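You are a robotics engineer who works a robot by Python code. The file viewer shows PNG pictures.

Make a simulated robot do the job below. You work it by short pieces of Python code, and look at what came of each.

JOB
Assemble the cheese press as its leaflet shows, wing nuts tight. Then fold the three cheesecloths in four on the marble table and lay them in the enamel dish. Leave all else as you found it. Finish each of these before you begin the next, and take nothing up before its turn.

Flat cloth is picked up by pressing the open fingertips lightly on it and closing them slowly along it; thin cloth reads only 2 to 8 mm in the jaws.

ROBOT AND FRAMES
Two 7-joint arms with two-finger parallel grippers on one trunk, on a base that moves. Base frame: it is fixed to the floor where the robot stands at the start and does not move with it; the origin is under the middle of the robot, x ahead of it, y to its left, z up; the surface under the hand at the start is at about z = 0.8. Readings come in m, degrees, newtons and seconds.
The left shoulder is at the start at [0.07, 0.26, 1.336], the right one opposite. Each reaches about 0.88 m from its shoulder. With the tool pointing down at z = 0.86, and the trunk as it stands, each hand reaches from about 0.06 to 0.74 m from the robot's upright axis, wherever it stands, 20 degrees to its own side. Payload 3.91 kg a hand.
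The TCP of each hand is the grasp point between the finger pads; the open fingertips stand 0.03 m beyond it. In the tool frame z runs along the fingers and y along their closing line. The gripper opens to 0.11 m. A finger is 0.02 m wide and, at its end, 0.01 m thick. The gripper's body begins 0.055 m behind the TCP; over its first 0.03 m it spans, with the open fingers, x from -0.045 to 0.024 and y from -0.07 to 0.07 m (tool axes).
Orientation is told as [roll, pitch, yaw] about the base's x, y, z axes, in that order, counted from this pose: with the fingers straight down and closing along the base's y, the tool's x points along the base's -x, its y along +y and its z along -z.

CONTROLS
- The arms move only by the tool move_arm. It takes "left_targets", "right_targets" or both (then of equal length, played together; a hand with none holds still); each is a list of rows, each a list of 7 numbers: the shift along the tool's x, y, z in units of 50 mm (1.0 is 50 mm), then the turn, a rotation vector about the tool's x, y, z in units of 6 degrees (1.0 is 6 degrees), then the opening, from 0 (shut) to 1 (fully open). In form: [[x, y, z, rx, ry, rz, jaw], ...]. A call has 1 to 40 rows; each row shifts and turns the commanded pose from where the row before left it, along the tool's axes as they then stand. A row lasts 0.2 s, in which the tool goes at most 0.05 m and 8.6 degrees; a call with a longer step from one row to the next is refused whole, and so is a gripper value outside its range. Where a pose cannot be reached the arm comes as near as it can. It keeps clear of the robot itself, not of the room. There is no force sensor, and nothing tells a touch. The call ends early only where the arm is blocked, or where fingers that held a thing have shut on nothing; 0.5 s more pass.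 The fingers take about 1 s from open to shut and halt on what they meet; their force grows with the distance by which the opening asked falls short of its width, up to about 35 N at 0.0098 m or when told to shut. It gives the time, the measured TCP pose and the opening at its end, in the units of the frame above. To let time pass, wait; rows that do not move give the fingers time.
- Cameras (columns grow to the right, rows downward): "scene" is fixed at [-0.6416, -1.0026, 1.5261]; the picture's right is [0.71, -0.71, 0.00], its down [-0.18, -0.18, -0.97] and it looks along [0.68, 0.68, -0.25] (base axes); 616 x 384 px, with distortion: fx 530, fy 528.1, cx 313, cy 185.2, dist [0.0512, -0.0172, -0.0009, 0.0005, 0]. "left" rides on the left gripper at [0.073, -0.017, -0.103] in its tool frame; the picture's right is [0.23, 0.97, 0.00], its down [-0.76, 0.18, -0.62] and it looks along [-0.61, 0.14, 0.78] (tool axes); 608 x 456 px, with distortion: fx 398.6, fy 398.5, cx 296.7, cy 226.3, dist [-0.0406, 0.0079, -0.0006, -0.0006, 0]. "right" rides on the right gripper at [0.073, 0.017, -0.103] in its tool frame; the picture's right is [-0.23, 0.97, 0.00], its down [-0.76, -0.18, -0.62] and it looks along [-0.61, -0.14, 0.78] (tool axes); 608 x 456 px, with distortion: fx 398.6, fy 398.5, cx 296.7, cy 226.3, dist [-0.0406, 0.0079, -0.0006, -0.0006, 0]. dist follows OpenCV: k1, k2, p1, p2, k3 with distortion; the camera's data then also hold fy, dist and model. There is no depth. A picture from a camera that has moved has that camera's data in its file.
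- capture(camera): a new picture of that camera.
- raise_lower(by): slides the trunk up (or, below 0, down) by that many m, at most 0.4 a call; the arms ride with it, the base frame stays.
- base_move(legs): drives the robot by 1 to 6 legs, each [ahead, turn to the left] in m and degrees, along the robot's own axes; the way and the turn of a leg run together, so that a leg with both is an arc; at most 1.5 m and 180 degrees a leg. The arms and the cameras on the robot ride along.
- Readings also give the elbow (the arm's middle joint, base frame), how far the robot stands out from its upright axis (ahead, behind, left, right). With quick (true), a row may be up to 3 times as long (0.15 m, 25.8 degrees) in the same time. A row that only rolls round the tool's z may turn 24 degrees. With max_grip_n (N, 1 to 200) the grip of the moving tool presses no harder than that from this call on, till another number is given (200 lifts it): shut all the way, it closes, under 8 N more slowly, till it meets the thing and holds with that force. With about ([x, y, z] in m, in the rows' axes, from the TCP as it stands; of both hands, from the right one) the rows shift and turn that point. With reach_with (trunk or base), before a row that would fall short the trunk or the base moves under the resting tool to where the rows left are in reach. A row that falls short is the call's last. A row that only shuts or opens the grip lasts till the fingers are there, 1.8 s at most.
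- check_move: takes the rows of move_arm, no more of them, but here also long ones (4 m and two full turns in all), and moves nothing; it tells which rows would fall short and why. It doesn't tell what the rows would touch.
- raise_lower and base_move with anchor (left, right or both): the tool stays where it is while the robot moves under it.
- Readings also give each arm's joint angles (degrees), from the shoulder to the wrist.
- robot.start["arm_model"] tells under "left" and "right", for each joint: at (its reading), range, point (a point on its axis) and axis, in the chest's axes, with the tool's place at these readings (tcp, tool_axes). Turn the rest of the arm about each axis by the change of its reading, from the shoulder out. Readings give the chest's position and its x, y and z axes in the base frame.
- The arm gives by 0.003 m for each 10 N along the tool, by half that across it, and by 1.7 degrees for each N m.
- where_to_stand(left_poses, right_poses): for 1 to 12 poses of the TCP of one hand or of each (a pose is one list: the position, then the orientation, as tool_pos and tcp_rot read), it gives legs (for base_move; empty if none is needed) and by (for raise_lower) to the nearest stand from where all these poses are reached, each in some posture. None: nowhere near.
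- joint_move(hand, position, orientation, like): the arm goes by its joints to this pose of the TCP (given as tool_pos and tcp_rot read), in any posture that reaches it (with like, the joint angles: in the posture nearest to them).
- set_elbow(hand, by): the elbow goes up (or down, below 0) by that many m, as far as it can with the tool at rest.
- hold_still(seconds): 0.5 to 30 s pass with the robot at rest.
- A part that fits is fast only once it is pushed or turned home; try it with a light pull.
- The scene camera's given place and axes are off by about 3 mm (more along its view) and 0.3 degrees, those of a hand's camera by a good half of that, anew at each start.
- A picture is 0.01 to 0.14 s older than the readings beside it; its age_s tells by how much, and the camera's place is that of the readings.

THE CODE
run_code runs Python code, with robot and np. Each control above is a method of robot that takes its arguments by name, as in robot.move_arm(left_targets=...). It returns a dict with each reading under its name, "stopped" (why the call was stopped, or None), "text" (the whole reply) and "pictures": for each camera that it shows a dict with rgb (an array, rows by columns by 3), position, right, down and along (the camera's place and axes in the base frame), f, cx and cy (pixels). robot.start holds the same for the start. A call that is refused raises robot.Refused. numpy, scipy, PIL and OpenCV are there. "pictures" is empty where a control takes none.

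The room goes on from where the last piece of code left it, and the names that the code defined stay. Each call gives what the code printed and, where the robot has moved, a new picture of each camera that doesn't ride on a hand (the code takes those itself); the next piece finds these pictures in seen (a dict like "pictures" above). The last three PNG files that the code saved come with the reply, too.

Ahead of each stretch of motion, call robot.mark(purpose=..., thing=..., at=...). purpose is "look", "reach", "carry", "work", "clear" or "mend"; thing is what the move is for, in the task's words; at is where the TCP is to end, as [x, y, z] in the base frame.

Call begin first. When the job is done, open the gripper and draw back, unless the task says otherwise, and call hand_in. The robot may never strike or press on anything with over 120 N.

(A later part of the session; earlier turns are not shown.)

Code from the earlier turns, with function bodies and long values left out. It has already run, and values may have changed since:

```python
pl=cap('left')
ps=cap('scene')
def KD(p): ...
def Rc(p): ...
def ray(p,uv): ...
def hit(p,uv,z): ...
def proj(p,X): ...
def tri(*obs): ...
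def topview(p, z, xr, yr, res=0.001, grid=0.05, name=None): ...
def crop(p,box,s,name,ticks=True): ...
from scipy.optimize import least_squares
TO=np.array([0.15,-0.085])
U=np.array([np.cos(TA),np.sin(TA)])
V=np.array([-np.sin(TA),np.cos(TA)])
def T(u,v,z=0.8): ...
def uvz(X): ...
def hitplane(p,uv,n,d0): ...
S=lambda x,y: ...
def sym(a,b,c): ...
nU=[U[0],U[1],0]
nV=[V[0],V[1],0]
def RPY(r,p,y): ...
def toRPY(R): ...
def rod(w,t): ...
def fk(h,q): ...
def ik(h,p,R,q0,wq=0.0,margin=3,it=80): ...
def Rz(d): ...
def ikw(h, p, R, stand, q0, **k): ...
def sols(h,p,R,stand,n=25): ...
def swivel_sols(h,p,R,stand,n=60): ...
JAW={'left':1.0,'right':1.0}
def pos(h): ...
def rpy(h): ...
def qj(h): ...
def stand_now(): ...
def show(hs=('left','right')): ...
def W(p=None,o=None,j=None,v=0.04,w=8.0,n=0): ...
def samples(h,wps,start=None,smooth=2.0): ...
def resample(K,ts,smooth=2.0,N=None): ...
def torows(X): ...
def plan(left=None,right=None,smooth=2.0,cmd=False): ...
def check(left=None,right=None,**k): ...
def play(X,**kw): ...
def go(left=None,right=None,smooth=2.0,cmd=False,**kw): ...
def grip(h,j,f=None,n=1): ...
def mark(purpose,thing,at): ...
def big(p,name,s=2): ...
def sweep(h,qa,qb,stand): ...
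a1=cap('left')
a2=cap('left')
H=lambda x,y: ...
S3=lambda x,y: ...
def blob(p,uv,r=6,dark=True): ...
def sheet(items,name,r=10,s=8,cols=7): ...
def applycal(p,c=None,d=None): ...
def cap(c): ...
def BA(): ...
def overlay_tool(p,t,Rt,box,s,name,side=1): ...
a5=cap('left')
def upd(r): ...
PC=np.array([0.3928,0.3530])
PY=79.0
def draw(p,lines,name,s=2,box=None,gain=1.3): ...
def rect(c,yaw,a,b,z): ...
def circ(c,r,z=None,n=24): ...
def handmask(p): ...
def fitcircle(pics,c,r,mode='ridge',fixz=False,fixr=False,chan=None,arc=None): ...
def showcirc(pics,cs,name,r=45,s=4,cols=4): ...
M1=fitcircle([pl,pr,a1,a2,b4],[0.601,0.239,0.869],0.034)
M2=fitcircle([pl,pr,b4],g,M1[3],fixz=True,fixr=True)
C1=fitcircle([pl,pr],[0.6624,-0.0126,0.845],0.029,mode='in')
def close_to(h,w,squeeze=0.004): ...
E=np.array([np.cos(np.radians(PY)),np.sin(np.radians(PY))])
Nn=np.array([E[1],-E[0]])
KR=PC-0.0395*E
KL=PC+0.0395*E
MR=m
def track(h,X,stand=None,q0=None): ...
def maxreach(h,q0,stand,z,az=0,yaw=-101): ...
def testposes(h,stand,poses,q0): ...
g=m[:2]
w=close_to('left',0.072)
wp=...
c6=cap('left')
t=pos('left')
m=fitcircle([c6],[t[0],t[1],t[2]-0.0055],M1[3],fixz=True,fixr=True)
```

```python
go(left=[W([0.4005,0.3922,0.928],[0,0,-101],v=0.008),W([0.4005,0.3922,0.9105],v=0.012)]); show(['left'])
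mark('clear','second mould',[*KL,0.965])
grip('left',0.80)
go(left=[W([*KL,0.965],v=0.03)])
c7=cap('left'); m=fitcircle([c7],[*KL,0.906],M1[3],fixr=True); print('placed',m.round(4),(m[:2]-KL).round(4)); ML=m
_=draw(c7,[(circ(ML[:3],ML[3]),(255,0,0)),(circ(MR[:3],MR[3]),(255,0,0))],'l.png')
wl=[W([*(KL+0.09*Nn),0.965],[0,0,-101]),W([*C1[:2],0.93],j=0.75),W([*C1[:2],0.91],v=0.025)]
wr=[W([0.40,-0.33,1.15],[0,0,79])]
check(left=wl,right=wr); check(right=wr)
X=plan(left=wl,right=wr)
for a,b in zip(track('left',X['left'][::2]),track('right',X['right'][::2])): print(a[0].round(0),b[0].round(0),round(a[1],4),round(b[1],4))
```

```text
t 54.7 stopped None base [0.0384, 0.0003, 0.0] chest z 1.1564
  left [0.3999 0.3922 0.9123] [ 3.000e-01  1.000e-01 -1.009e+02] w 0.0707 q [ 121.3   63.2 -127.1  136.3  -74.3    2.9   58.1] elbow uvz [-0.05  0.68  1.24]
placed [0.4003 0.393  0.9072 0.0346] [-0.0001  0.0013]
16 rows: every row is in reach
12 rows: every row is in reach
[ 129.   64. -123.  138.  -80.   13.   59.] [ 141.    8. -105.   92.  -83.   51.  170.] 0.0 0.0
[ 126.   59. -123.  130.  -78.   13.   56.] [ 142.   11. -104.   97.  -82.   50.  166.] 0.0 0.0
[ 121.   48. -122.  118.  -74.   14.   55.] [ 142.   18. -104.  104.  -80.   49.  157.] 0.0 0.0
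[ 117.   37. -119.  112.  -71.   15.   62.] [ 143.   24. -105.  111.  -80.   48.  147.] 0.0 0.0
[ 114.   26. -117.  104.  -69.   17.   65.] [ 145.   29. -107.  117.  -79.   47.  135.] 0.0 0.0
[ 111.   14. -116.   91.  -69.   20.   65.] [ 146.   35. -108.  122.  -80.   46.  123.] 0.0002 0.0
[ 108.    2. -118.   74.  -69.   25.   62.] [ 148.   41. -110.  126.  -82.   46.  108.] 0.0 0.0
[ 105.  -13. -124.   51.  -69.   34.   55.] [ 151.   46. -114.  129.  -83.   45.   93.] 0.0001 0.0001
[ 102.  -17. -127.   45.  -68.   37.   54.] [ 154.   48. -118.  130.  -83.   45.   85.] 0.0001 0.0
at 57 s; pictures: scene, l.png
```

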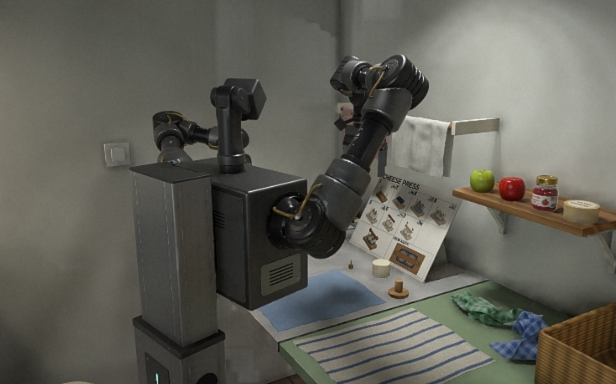

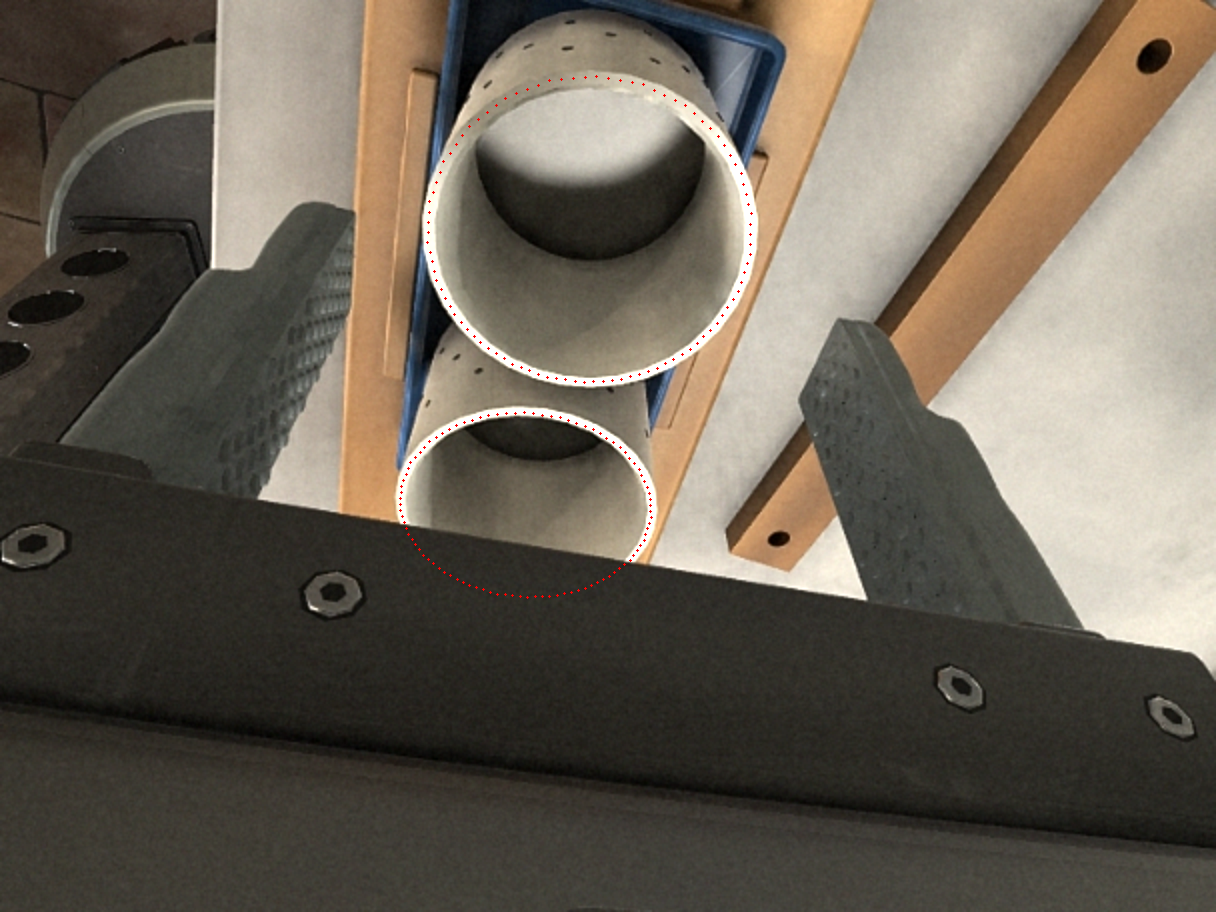

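```python
mark('reach','first curd',[*C1[:2],0.859])
go(left=wl,right=wr); show()
d1=cap('left'); m=fitcircle([d1],C1[:3],C1[3],mode='in',fixz=True); print(m.round(4),C1.round(4))
_=draw(d1,[(circ(m[:3],m[3]),(255,0,0)),(circ([*m[:2],0.8],m[3]),(0,255,0))],'l.png',gain=1)
d1r=cap('right'); big(d1r,'r.png')
```

```text
t 60.4 stopped None base [0.0384, 0.0003, 0.0] chest z 1.1568
  left [ 0.6656 -0.0118  0.9085] [  -0.2    0.2 -100.8] w 0.0816 q [ 101.8  -17.3 -127.9   43.   -68.2   37.5   52.9] elbow uvz [0.25 0.28 1.21]
  right [ 0.3997 -0.3296  1.1508] [ 0.  -0.2 79.1] w 0.1102 q [ 160.5   45.5 -129.   130.   -74.5   45.    85. ] elbow uvz [ 0.18 -0.39  1.42]
[ 0.6635 -0.0116  0.8436  0.0314] [ 0.6652 -0.012   0.8436  0.0284]
at 60 s; pictures: scene, l.png, r.png
```

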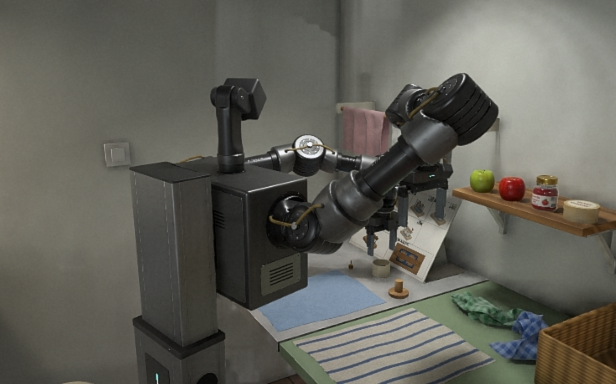

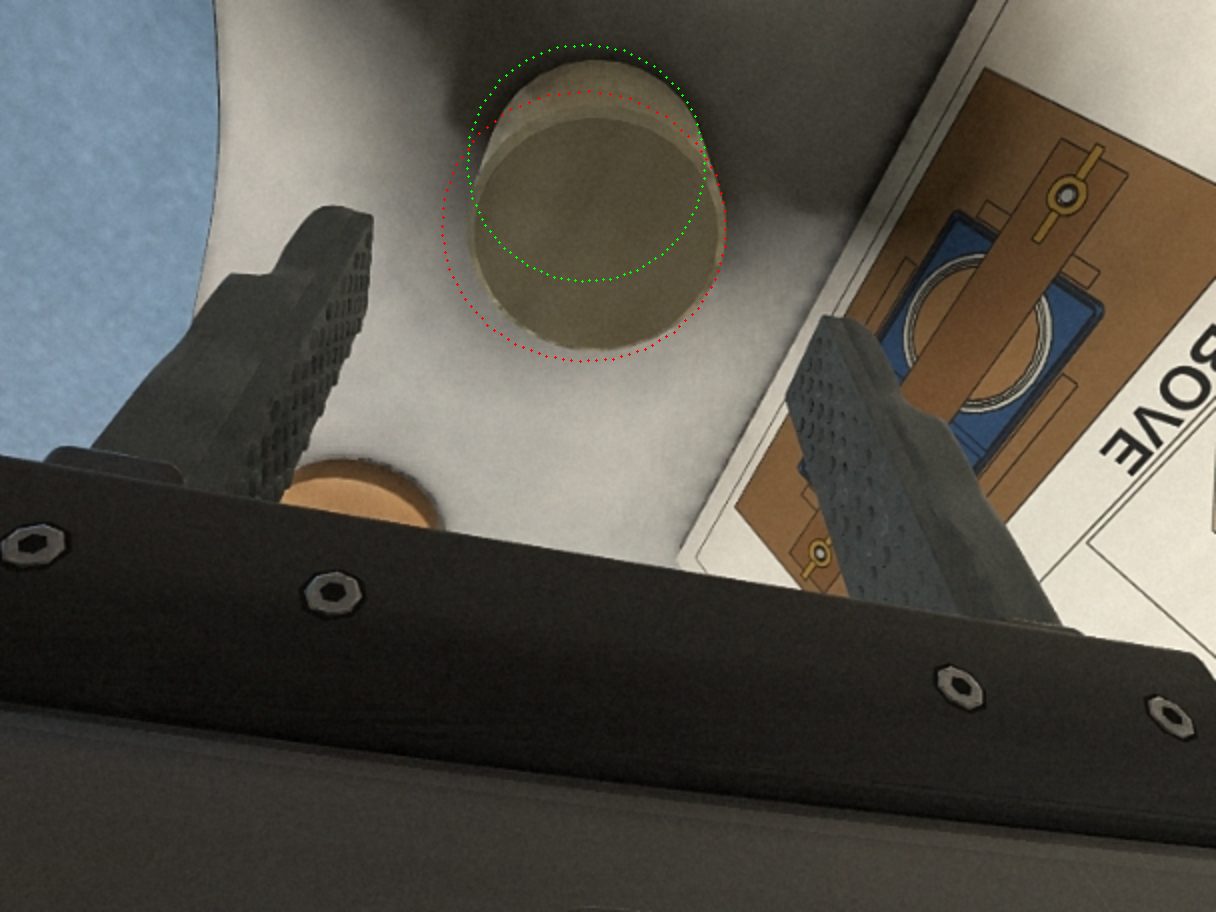

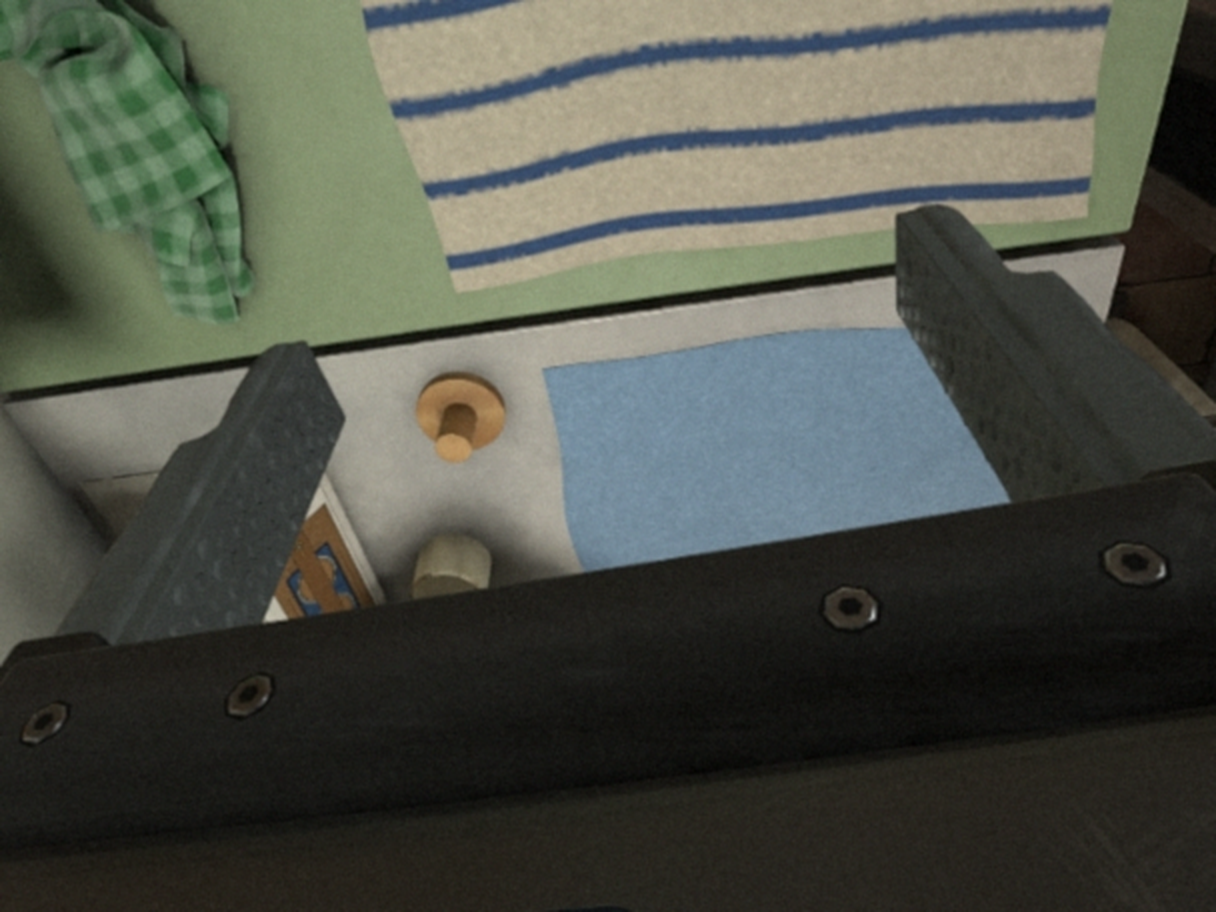

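```python
m=fitcircle([d1],C1[:3],0.027,mode='out',fixz=True); print(m.round(4),C1.round(4)); CT=m[3]
_=draw(d1,[(circ(m[:3],m[3]),(255,0,0)),(circ([*m[:2],0.803],0.029),(0,255,0)),(circ([*m[:2],0.84],0.029),(0,255,255))],'l.png',gain=1,s=5,box=(210,10,390,190))
if np.linalg.norm(m[:2]-C1[:2])<0.002:
    go(left=[W([*m[:2],0.858],[0,0,-101],v=0.025)]); w=close_to('left',0.058,0.0035); show(['left'])
    d2=cap('left'); big(d2,'r.png')
```

```text
[ 0.6663 -0.0125  0.8436  0.0271] [ 0.6652 -0.012   0.8436  0.0284]
grip left 0.0554 None
t 63.7 stopped None base [0.0384, 0.0003, 0.0] chest z 1.1567
  left [ 0.6667 -0.0134  0.8576] [ 0.000e+00  1.000e-01 -1.013e+02] w 0.0554 q [  96.1  -17.9 -129.4   40.4  -65.    34.4   52.8] elbow uvz [0.25 0.28 1.18]
at 64 s; pictures: scene, l.png, r.png
```

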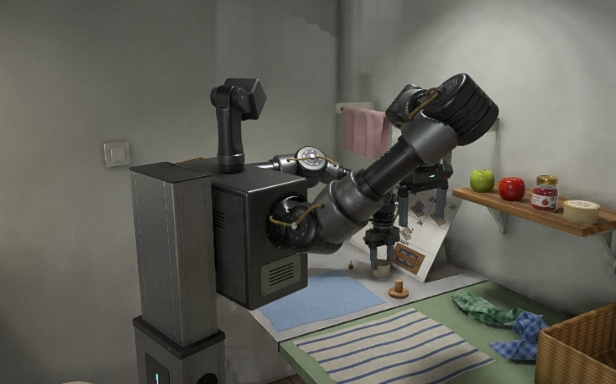

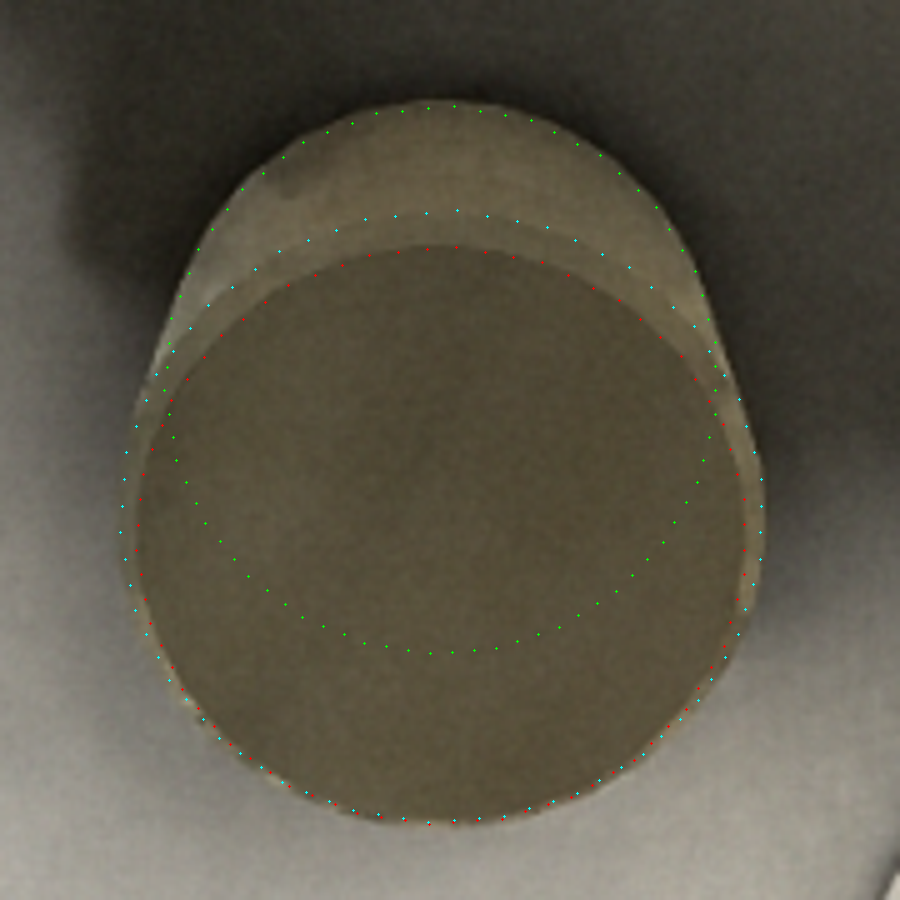

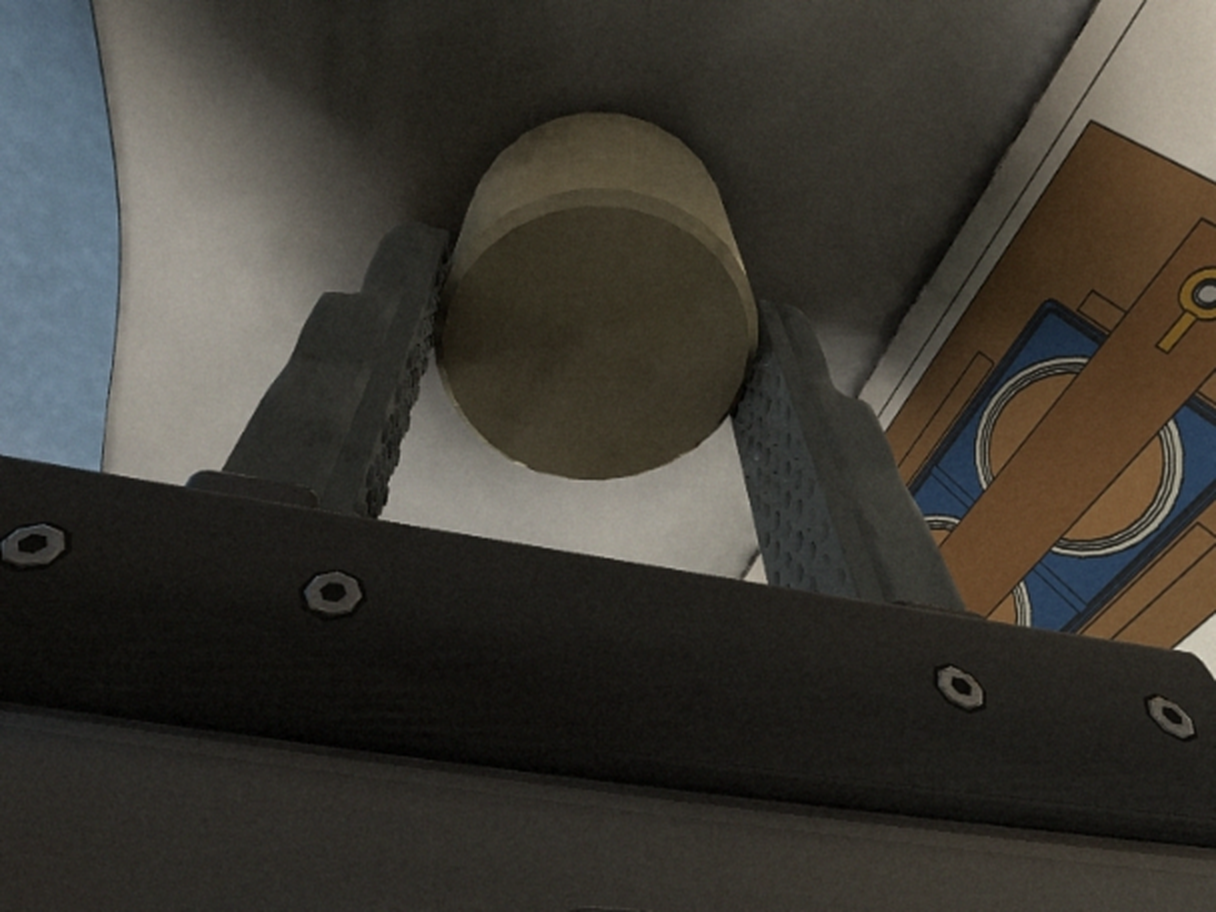

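```python
print(grip('left',0.051/0.11))
mark('carry','first curd',[*ML[:2],0.938])
wp=[W([0.66,-0.008,0.91],[0,0,-101],v=0.03),W([*(ML[:2]+0.12*Nn-0.03*E),0.985]),W([*ML[:2],0.985],v=0.035),W([*ML[:2],0.974],v=0.012)]
if check(left=wp): go(left=wp)
show(['left']); d3=cap('left')
t=pos('left'); m=fitcircle([d3],[t[0],t[1],t[2]-0.0142],CT,mode='abs',fixz=True,fixr=True); print('in hand',(m[:3]-t).round(4),'err to target',(m[:2]-ML[:2]).round(4))
_=draw(d3,[(circ(m[:3],m[3]),(255,0,0)),(circ(ML[:3],ML[3]),(0,255,0)),(circ(MR[:3],MR[3]),(0,255,0))],'l.png',s=3,box=(120,0,540,300))
```

```text
0.052
18 rows: every row is in reach
t 68.4 stopped None base [0.0384, 0.0003, 0.0] chest z 1.1565
  left [0.3999 0.3932 0.9728] [-1.000e-01 -2.000e-01 -1.009e+02] w 0.052 q [ 133.3   62.8 -127.2  137.2  -78.    14.5   58.8] elbow uvz [-0.06  0.68  1.28]
in hand [ 0.0011  0.0012 -0.0142] err to target [0.0007 0.0014]
at 68 s; pictures: scene, l.png
```

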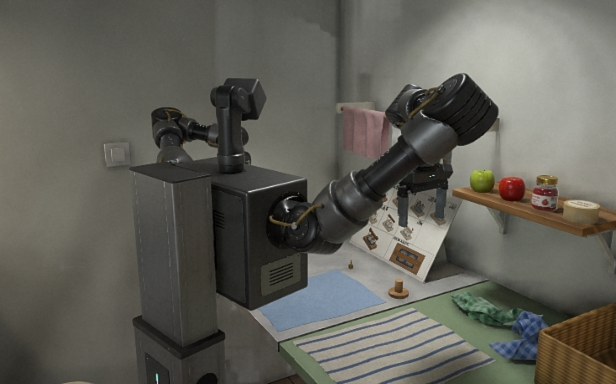

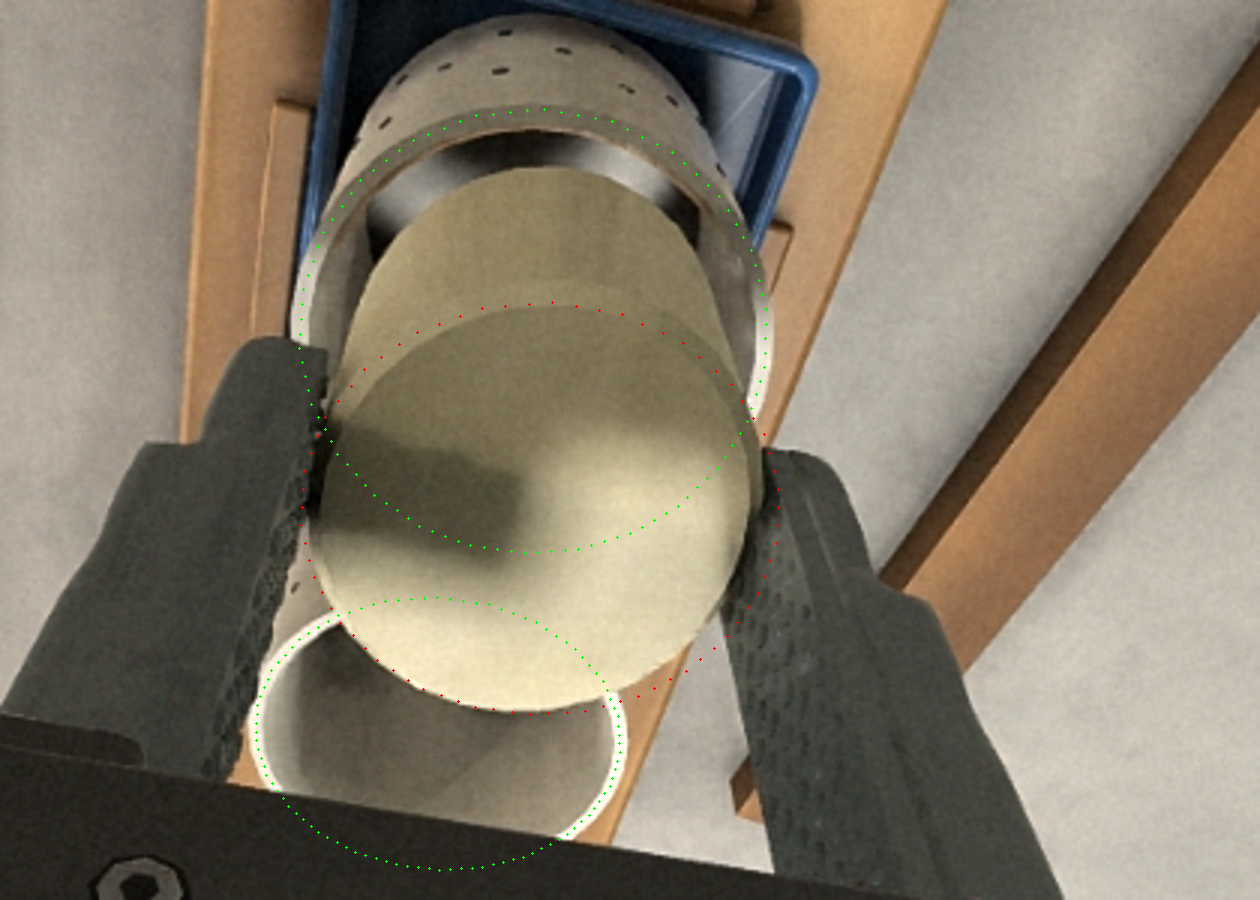

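```python
go(left=[W([0.4001,0.3922,0.9385],[0,0,-101],v=0.012)]); show(['left'])
mark('clear','first curd',[*ML[:2],1.02])
r=upd(robot.move_arm(left_targets=[[0,0,0,0,0,0,j] for j in (0.50,0.535,0.57,0.70)])); JAW['left']=0.70
go(left=[W([*ML[:2],0.975],v=0.025)])
d4=cap('left'); show(['left'])
_=draw(d4,[(circ(ML[:3],ML[3]),(0,255,0)),(circ([*ML[:2],0.887],CT),(255,0,0))],'l.png',s=3,box=(120,0,540,300))
```

```text
t 69.7 stopped None base [0.0384, 0.0003, 0.0] chest z 1.1565
  left [0.4001 0.3925 0.9383] [  -0.2   -0.2 -100.9] w 0.052 q [ 127.1   62.9 -128.1  136.8  -75.4    8.2   58.6] elbow uvz [-0.05  0.68  1.26]
t 72.0 stopped None base [0.0384, 0.0003, 0.0] chest z 1.1559
  left [0.3999 0.3927 0.9751] [ 1.000e-01  0.000e+00 -1.009e+02] w 0.0768 q [ 133.9   62.6 -127.3  137.4  -78.    14.7   59.1] elbow uvz [-0.06  0.68  1.28]
at 72 s; pictures: scene, l.png
```

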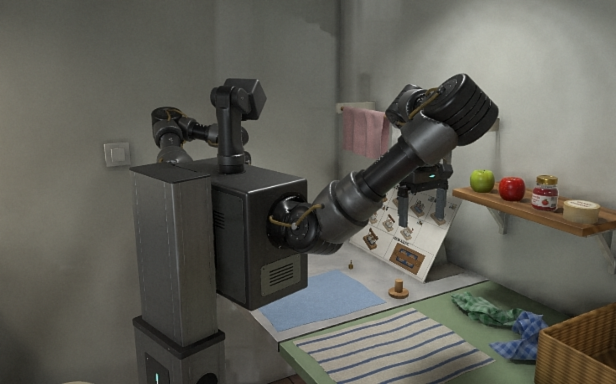

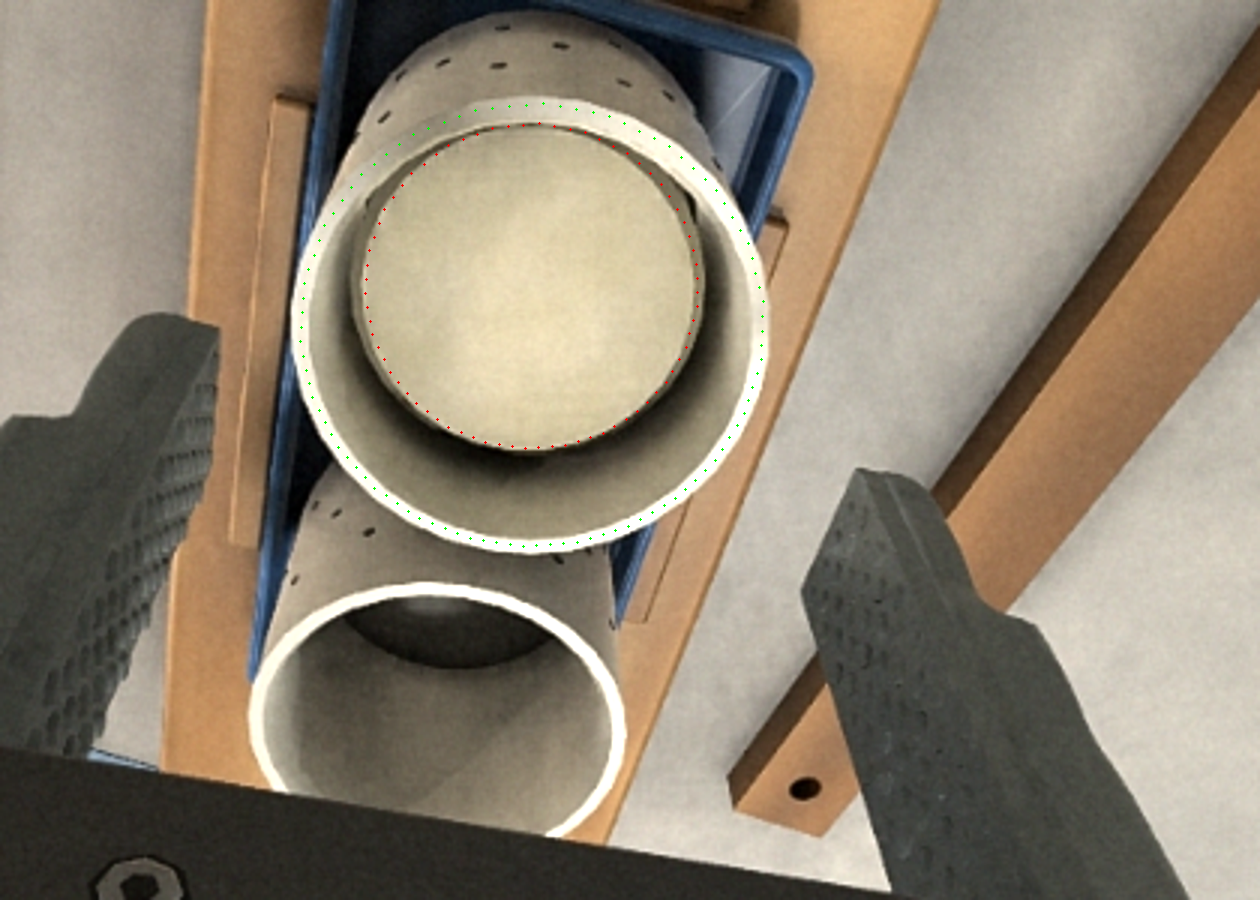

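```python
obs=[(a1,H(*q)) for q in ((300,289),(330,320),(346,360),(335,398),(305,416),(270,421),(232,410))]+[(a2,H(*q)) for q in ((300,337),(328,380),(326,420),(295,448),(250,459),(210,449))]+[(a5,H(*q)) for q in ((223,488),(232,452),(428,520))]+[(ps,q) for q in ((65,383),(78,381.5),(92,383))]
def fb(x): return [np.linalg.norm(hit(p,uv,x[2])[:2]-x[:2])-x[3] for p,uv in obs]
s=least_squares(fb,[-0.03,0.68,0.45,0.11],loss='soft_l1',f_scale=0.005); print('lid',uvz(s.x[:3]),s.x[3],np.round(s.fun,3))
for z in (0.02,0.05): print('pedal',[uvz(hit(a1,H(*q),z)) for q in ((396,322),(378,316),(420,288))])
s2=cap('scene')
def U_(p,uv,u): return uvz(hitplane(p,uv,nU,u+U@TO))
for n,uv in dict(pinkTL=(342,108),pinkTR=(384,112),pinkBL=(341,149),pinkBR=(379,159),whiteTL=(394,114),whiteTR=(448,122),whiteBL=(393,164),whiteBR=(442,177),brk=(337,104)).items(): print(n,U_(ps,uv,0.582))
print('leaflet top R',uvz(hitplane(ps,(462.5,200),nV,0.083+V@TO)),'top L',uvz(hitplane(ps,(382.5,171.5),nV,0.494+V@TO)))
crop(s2,(325,90,410,170),10,'s.png')
for k,(p,uv) in dict(curd=(pl,(219.5,253.5)),).items(): print(k,hit(p,uv,0.8436))
C2=fitcircle([pl],hit(pl,(219.5,253.5),0.8436),0.0275,mode='in',fixz=True); print(C2.round(4),uvz(C2[:3]))
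dish=[hit(pl,H(*q),0.84) for q in ((492,276),(776,385),(668,543),(412,460))]; print([uvz(d) for d in dish])
print(tri((pl,H(497,279)),(ps,S3(372,446))),tri((pl,H(658,538)),(ps,S3(388,357))))
```

```text
lid [-0.3654  0.6867  0.4765] 0.1129823172433419 [-0.006 -0.004  0.001  0.005  0.004  0.005  0.     0.003  0.005  0.002
 -0.004 -0.003 -0.007 -0.002  0.008 -0.015  0.002 -0.014  0.002]
pedal [array([-0.5148,  0.5079,  0.02  ]), array([-0.5233,  0.5407,  0.02  ]), array([-0.4271,  0.5056,  0.02  ])]
pedal [array([-0.4963,  0.5111,  0.05  ]), array([-0.5045,  0.5432,  0.05  ]), array([-0.4106,  0.5089,  0.05  ])]
pinkTL [0.582  0.6029 1.3073]
pinkTR [0.582  0.3442 1.3178]
pinkBL [0.582  0.6059 1.1487]
pinkBR [0.582  0.3633 1.1521]
whiteTL [0.582  0.2906 1.3165]
whiteTR [0.582  0.0431 1.3184]
whiteBL [0.582  0.2855 1.1487]
whiteBR [0.582 0.053 1.152]
brk [0.582  0.6382 1.3194]
leaflet top R [0.7052 0.083  1.0548] top L [0.7003 0.494  1.0674]
curd [0.95389574 0.31320734 0.8436    ]
[0.9383 0.3284 0.8436 0.0087] [0.6545 0.6033 0.8436]
[array([0.3727, 0.5278, 0.84  ]), array([0.3461, 0.8406, 0.84  ]), array([0.5994, 0.8633, 0.84  ]), array([0.6232, 0.5394, 0.84  ])]
(array([0.6483, 0.3331, 0.8419]), [0.0007, 0.0007]) (array([0.9299, 0.5791, 0.8479]), [0.0079, 0.0079])
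at 72 s; pictures: s.png
```

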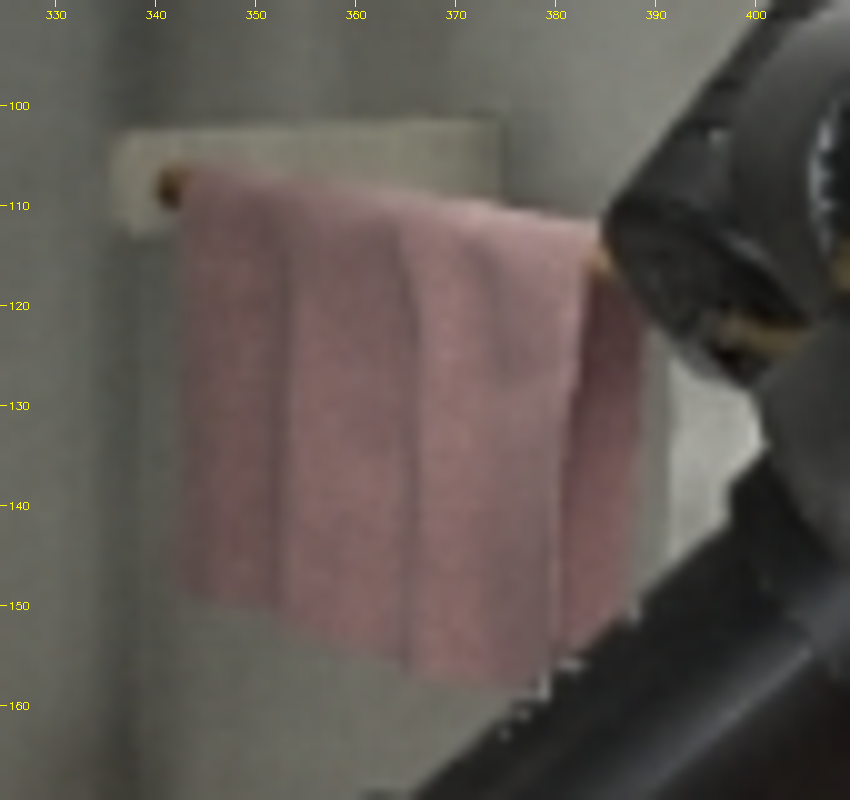

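```python
C2=np.array([*hit(pl,(219.5,253.5),0.8436)[:2],0.8436])
def ST_(u,v,rel,cz): q=T(u,v); return (q[0],q[1],rel-15,cz)
def fam(h,stand,p,o,q0):
    q,e,pts=ikw(h,p,RPY(*o),stand,q0,margin=2,it=200)
    return f'{"ok" if e<1e-3 else round(e,3)} {q.round(0).astype(int).tolist()} elbow {uvz(pts[3]).round(2)} J5 {uvz(pts[4]).round(2)}'
for cz in (1.25,1.33):
    print('pick',cz,fam('left',ST_(-0.053,0.243,-5,cz),[*C2[:2],0.855],[0,35,-190],[85,25,-125,70,-45,0,-35]))
    for az in (-15,-45,-75,-101):
        for z in (0.942,0.99):
            print('  place',az,z,fam('left',ST_(-0.17,0.235,20,cz),[*MR[:2],z],[0,35,az-180],[100,60,-125,125,-50,-10,-50]))
```

```text
pick 1.25 ok [88, 38, -128, 73, -28, -18, -43] elbow [0.37 0.68 1.22] J5 [0.54 0.6  1.08]
  place -15 0.942 0.029 [111, -21, -145, 142, -51, -53, 41] elbow [0.17 0.47 1.35] J5 [0.06 0.4  1.16]
  place -15 0.99 0.045 [127, -21, -145, 142, -32, -40, 29] elbow [0.13 0.46 1.44] J5 [0.08 0.41 1.22]
  place -45 0.942 0.018 [104, 16, -145, 142, -12, -51, -54] elbow [0.12 0.71 1.31] J5 [0.08 0.55 1.15]
  place -45 0.99 0.037 [116, 13, -145, 142, -13, -38, -45] elbow [0.11 0.69 1.39] J5 [0.09 0.54 1.21]
  place -75 0.942 ok [89, 37, -116, 139, -35, -27, -87] elbow [0.03 0.81 1.23] J5 [0.08 0.59 1.16]
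  place -75 0.99 0.003 [115, 25, -145, 142, -7, -23, -84] elbow [0.07 0.75 1.37] J5 [0.08 0.59 1.2 ]
  place -101 0.942 ok [92, 36, -116, 131, -36, -4, -111] elbow [0.04 0.8  1.25] J5 [0.12 0.6  1.16]
  place -101 0.99 ok [98, 37, -114, 134, -38, 0, -104] elbow [0.03 0.81 1.28] J5 [0.11 0.6  1.21]
pick 1.33 ok [77, 33, -129, 61, -20, -15, -45] elbow [0.37 0.66 1.24] J5 [0.53 0.59 1.08]
  place -15 0.942 0.009 [88, -17, -145, 137, -82, -63, 57] elbow [0.18 0.5  1.29] J5 [0.04 0.39 1.15]
  place -15 0.99 0.015 [100, -21, -145, 142, -70, -59, 55] elbow [0.18 0.48 1.37] J5 [0.04 0.39 1.2 ]
  place -45 0.942 ok [72, 33, -118, 136, -31, -59, -72] elbow [0.04 0.78 1.21] J5 [0.06 0.56 1.14]
  place -45 0.99 ok [97, 17, -145, 142, -9, -59, -60] elbow [0.12 0.72 1.35] J5 [0.06 0.55 1.2 ]
  place -75 0.942 ok [77, 38, -119, 130, -26, -30, -103] elbow [0.02 0.8  1.24] J5 [0.08 0.6  1.15]
  place -75 0.99 ok [84, 38, -117, 136, -32, -29, -94] elbow [0.03 0.81 1.28] J5 [0.08 0.59 1.2 ]
  place -101 0.942 ok [82, 35, -121, 122, -30, -7, -122] elbow [0.04 0.79 1.27] J5 [0.12 0.6  1.16]
  place -101 0.99 ok [88, 36, -118, 127, -34, -6, -115] elbow [0.04 0.8  1.3 ] J5 [0.12 0.6  1.21]
at 72 s; pictures: none, as the robot has not moved
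```

```python
def tiptcp(tip,o): return np.array(tip)-RPY(*o)@np.array([0,0,0.03])
sn=stand_now(); oC=[0,35,-195]
gC=tiptcp([*(C2[:2]+0.005*U),0.831],oC); print(gC,uvz(gC))
for dh,dx in ((-28,0),(-32,0),(-28,0.03)):
    stt=(sn[0]+dx,sn[1]-dx*0.25,dh,sn[3])
    for p in (gC,gC+[0,0,0.05],gC-0.09*RPY(*oC)[:,2]): print(dh,dx,fam('left',stt,p,oC,[95,25,-125,60,-35,0,-35]))
for az in (-45,-75,-101,-125):
    for z in (0.938,0.99):
        o=[0,35,az-180]; print('  place',az,z,fam('left',sn,tiptcp([*MR[:2],z-0.0246],o),o,[100,60,-125,125,-50,-10,-90]))
```

```text
[0.9421044  0.31636682 0.85557456] [0.6612 0.5927 0.8556]
-28 0 ok [96, 56, -137, 49, -22, 16, -63] elbow [0.29 0.53 1.16] J5 [0.5  0.57 1.07]
-28 0 ok [105, 57, -138, 52, -29, 16, -65] elbow [0.28 0.54 1.19] J5 [0.5  0.57 1.12]
-28 0 ok [117, 67, -139, 70, -37, 6, -69] elbow [0.23 0.59 1.21] J5 [0.45 0.58 1.15]
-32 0 ok [99, 63, -138, 54, -23, 14, -65] elbow [0.29 0.54 1.16] J5 [0.5  0.58 1.07]
-32 0 ok [108, 65, -139, 56, -31, 14, -68] elbow [0.28 0.55 1.19] J5 [0.5  0.58 1.12]
-32 0 ok [122, 75, -139, 72, -41, 4, -73] elbow [0.23 0.59 1.2 ] J5 [0.46 0.59 1.15]
-28 0.03 ok [101, 62, -138, 61, -24, 9, -64] elbow [0.29 0.56 1.17] J5 [0.5  0.58 1.07]
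-28 0.03 ok [110, 63, -138, 63, -31, 10, -67] elbow [0.28 0.57 1.2 ] J5 [0.5  0.58 1.12]
-28 0.03 ok [121, 73, -138, 78, -40, 1, -70] elbow [0.23 0.61 1.2 ] J5 [0.46 0.59 1.15]
  place -45 0.938 0.037 [141, 89, -145, 142, -51, 1, -85] elbow [-0.19  0.7   1.16] J5 [0.01 0.58 1.15]
  place -45 0.99 0.044 [156, 86, -145, 142, -58, 12, -77] elbow [-0.19  0.7   1.18] J5 [0.01 0.57 1.21]
  place -75 0.938 ok [118, 86, -119, 140, -55, 13, -108] elbow [-0.17  0.7   1.17] J5 [0.03 0.58 1.16]
  place -75 0.99 ok [127, 86, -114, 141, -61, 21, -101] elbow [-0.18  0.7   1.18] J5 [0.02 0.57 1.21]
  place -101 0.938 ok [116, 76, -120, 129, -58, 27, -133] elbow [-0.12  0.7   1.19] J5 [0.09 0.59 1.16]
  place -101 0.99 ok [124, 77, -117, 130, -63, 35, -129] elbow [-0.12  0.7   1.21] J5 [0.08 0.58 1.21]
  place -125 0.938 ok [116, 65, -123, 122, -63, 37, -156] elbow [-0.05  0.69  1.22] J5 [0.15 0.57 1.17]
  place -125 0.99 ok [122, 65, -120, 123, -68, 43, -153] elbow [-0.06  0.69  1.24] J5 [0.14 0.57 1.22]
at 72 s; pictures: none, as the robot has not moved
```

```python
mark('reach','second curd',gC)
wp=[W([0.44,0.39,1.02],[0,0,-108],v=0.035),W([0.48,0.46,1.03],[0,10,-135])]
if check(left=wp):
    go(left=wp)
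    r=upd(robot.base_move(legs=[[0,-27]])); show()
    pre=gC-0.085*RPY(*oC)[:,2]
    wp=[W(T(0.50,0.585,0.975),oC,j=0.76),W(pre,v=0.03)]
    print(check(left=wp+[W(gC),W(gC+[0,0,0.05])]))
    X=plan(left=wp)
    for a in track('left',X['left'][::2]): print(a[0].round(0),round(a[1],4),uvz(a[2][3]).round(2),uvz(a[2][4]).round(2))
```

```text
8 rows: every row is in reach
t 76.3 stopped None base [0.0366, 0.0012, -26.6] chest z 1.1563
  left [0.6402 0.2145 1.0295] [-1.000e-01  9.700e+00 -1.617e+02] w 0.0768 q [ 142.    58.4 -134.8  118.7  -81.3   12.9    6.4] elbow uvz [0.2  0.57 1.31]
  right [ 0.2136 -0.4567  1.1496] [ 0.  -0.3 52.4] w 0.1102 q [ 160.5   45.7 -129.   130.1  -74.6   44.9   85.1] elbow uvz [-0.05 -0.49  1.42]
15 rows: every row is in reach
True
[ 142.   58. -135.  119.  -81.   13.    6.] 0.0 [0.2  0.57 1.31] [0.34 0.38 1.29]
[ 142.   62. -137.  116.  -80.    6.   -5.] 0.0 [0.19 0.58 1.3 ] [0.35 0.41 1.28]
[ 143.   71. -140.  110.  -75.   -6.  -30.] 0.0 [0.16 0.62 1.25] [0.35 0.48 1.25]
[ 143.   81. -141.  100.  -63.   -9.  -60.] 0.0001 [0.13 0.64 1.2 ] [0.35 0.57 1.21]
[ 134.   77. -143.   88.  -48.   -3.  -69.] 0.0002 [0.16 0.63 1.21] [0.38 0.59 1.18]
[ 122.   68. -144.   76.  -36.    4.  -66.] 0.0 [0.21 0.6  1.22] [0.43 0.59 1.15]
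[ 116.   63. -143.   69.  -32.    9.  -65.] 0.0 [0.23 0.58 1.22] [0.46 0.58 1.14]
at 76 s; pictures: scene
```

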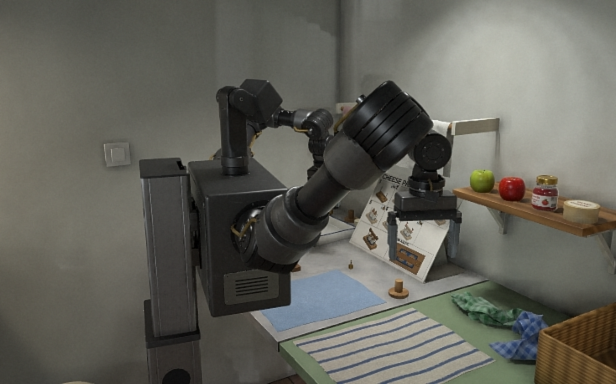

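```python
go(left=wp); show(['left'])
e1=cap('left'); m=fitcircle([e1],C2,CT,mode='abs',fixz=True,fixr=True); print(m.round(4),uvz(m[:3]),C2.round(4))
_=draw(e1,[(circ(m[:3],m[3]),(255,0,0)),(circ([*m[:2],0.803],0.029),(0,255,0))],'l.png',gain=1.2)
```

```text
t 79.2 stopped None base [0.0366, 0.0012, -26.6] chest z 1.1567
  left [0.8948 0.3286 0.9252] [  0.   35.1 164.7] w 0.083 q [ 107.    66.5 -123.8   66.7  -41.4    4.5  -73.2] elbow uvz [0.23 0.59 1.19]
[0.9538 0.3173 0.8436 0.0271] [0.6722 0.5966 0.8436] [0.9539 0.3132 0.8436]
at 79 s; pictures: scene, l.png
```

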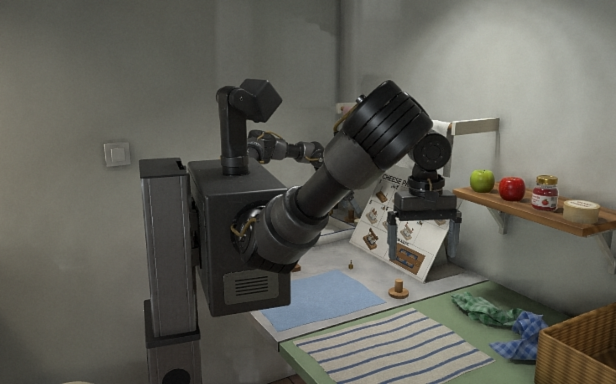

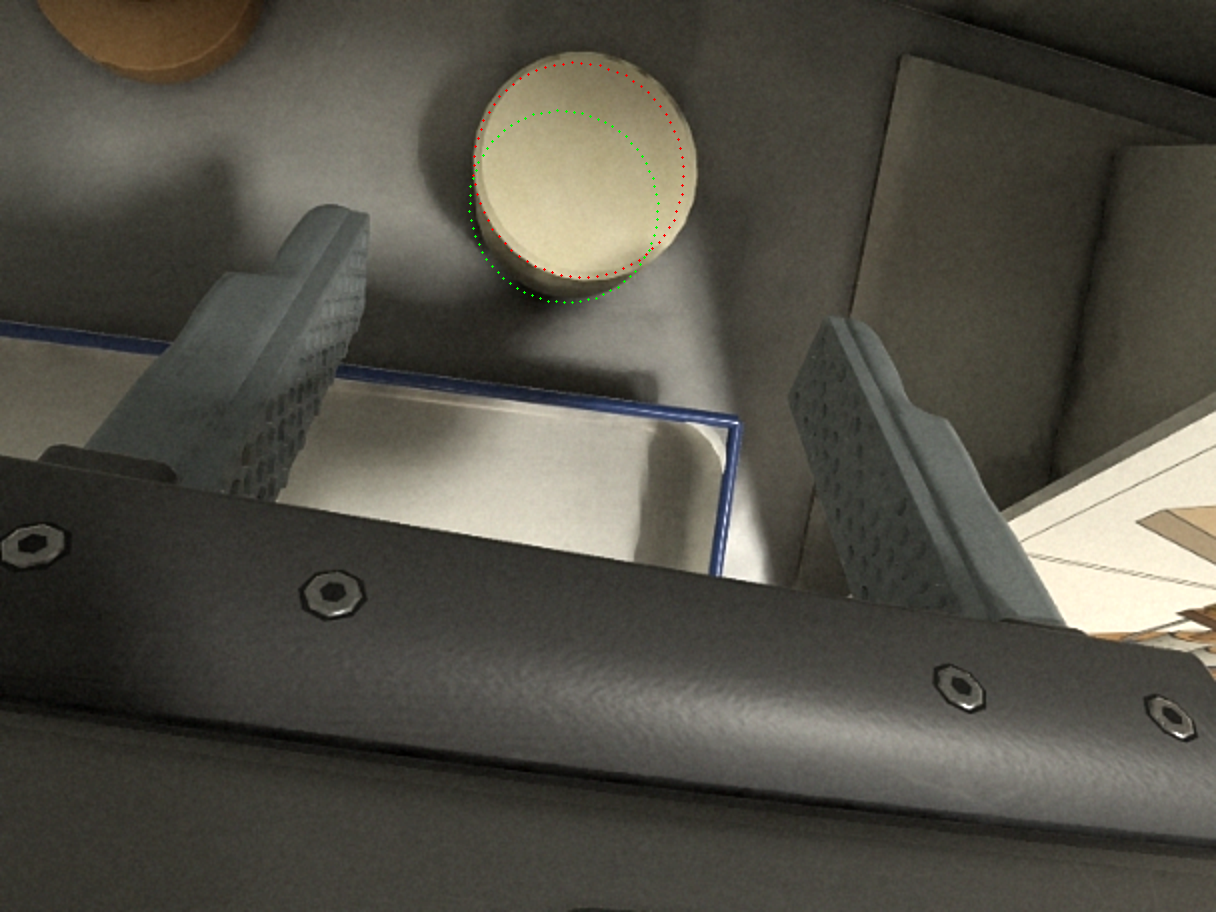

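```python
m=fitcircle([e1],[0.955,0.3155,0.841],0.029,mode='in',fixz=True); print(m.round(4),uvz(m[:3])); C2=np.array([m[0],m[1],0.8436])
gC=tiptcp([*(C2[:2]+0.005*U),0.831],oC)
if abs(m[3]-0.029)<0.0015:
    go(left=[W(gC,oC,v=0.022)]); w=close_to('left',0.057,0.006); show(['left'])
e2=cap('left'); big(e2,'l.png')
```

```text
[0.9553 0.3151 0.841  0.0291] [0.6743 0.5949 0.841 ]
grip left 0.052 None
t 82.3 stopped None base [0.0366, 0.0012, -26.6] chest z 1.1567
  left [0.9438 0.3184 0.8557] [1.000e-01 3.510e+01 1.653e+02] w 0.052 q [  90.5   54.6 -122.6   44.2  -30.3   15.1  -71.8] elbow uvz [0.29 0.53 1.14]
at 82 s; pictures: scene, l.png
```

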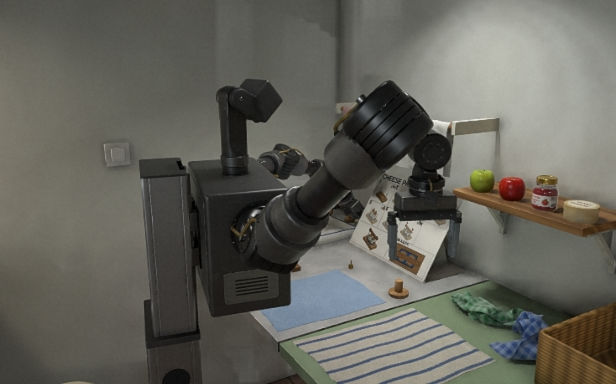

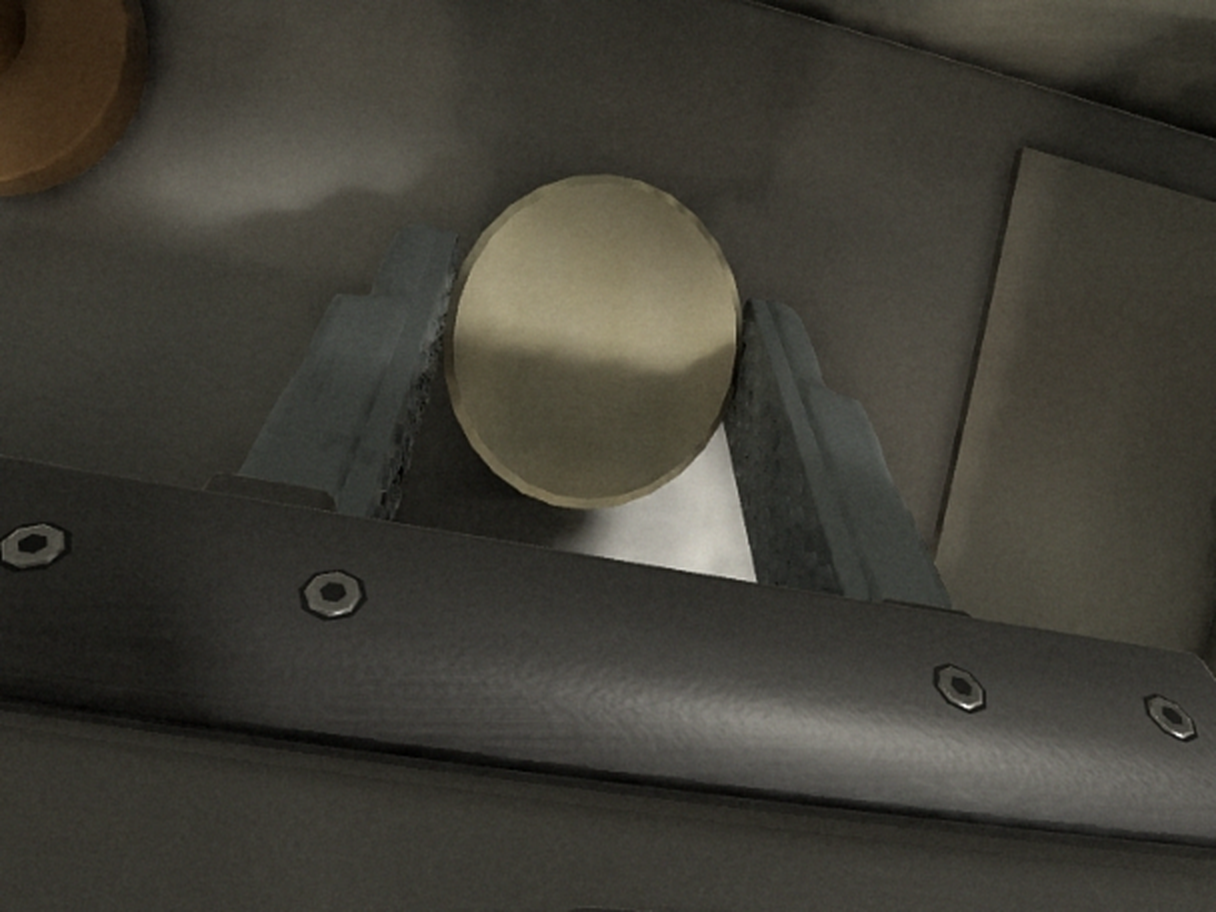

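```python
oP=[0,35,-281]
def curd_tcp(c,ztip,o):
    az=np.radians(o[2]+180); return tiptcp([c[0]+0.005*np.cos(az),c[1]+0.005*np.sin(az),ztip],o)
gP=curd_tcp(MR,0.9135,oP); print(gP)
mark('carry','second curd',gP)
wp=[W(gC+[0,0,0.055],oC,v=0.025),W(T(0.56,0.59,0.935)),W(T(0.42,0.55,0.99),[0,35,-235]),W(T(0.27,0.47,1.0),[0,35,-275])]
if check(left=wp):
    go(left=wp); show(['left'])
    r=upd(robot.base_move(legs=[[0,27]],anchor='left')); show()
    e3=cap('left'); big(e3,'l.png')
```

```text
[0.388025   0.32588187 0.93807456]
17 rows: every row is in reach
t 86.2 stopped None base [0.0366, 0.0012, -26.6] chest z 1.1553
  left [0.5324 0.2994 1.0013] [ 0.  34.9 85.1] w 0.0513 q [ 102.7  102.9  -82.1  121.7  -83.3   33.8 -131.5] elbow uvz [0.01 0.67 1.15]
t 91.2 stopped None base [0.0367, -0.0004, 0.3] chest z 1.1554
  left [0.5327 0.2981 1.001 ] [ 0.3 34.9 85.4] w 0.0517 q [  97.8   58.   -86.7  103.3  -73.3   31.9 -131.4] elbow uvz [0.01 0.68 1.19]
  right [ 0.4016 -0.3285  1.1496] [-0.2 -0.3 79.4] w 0.1102 q [ 160.2   45.9 -128.1  130.1  -75.3   44.9   84.9] elbow uvz [ 0.18 -0.39  1.41]
at 91 s; pictures: scene, l.png
```

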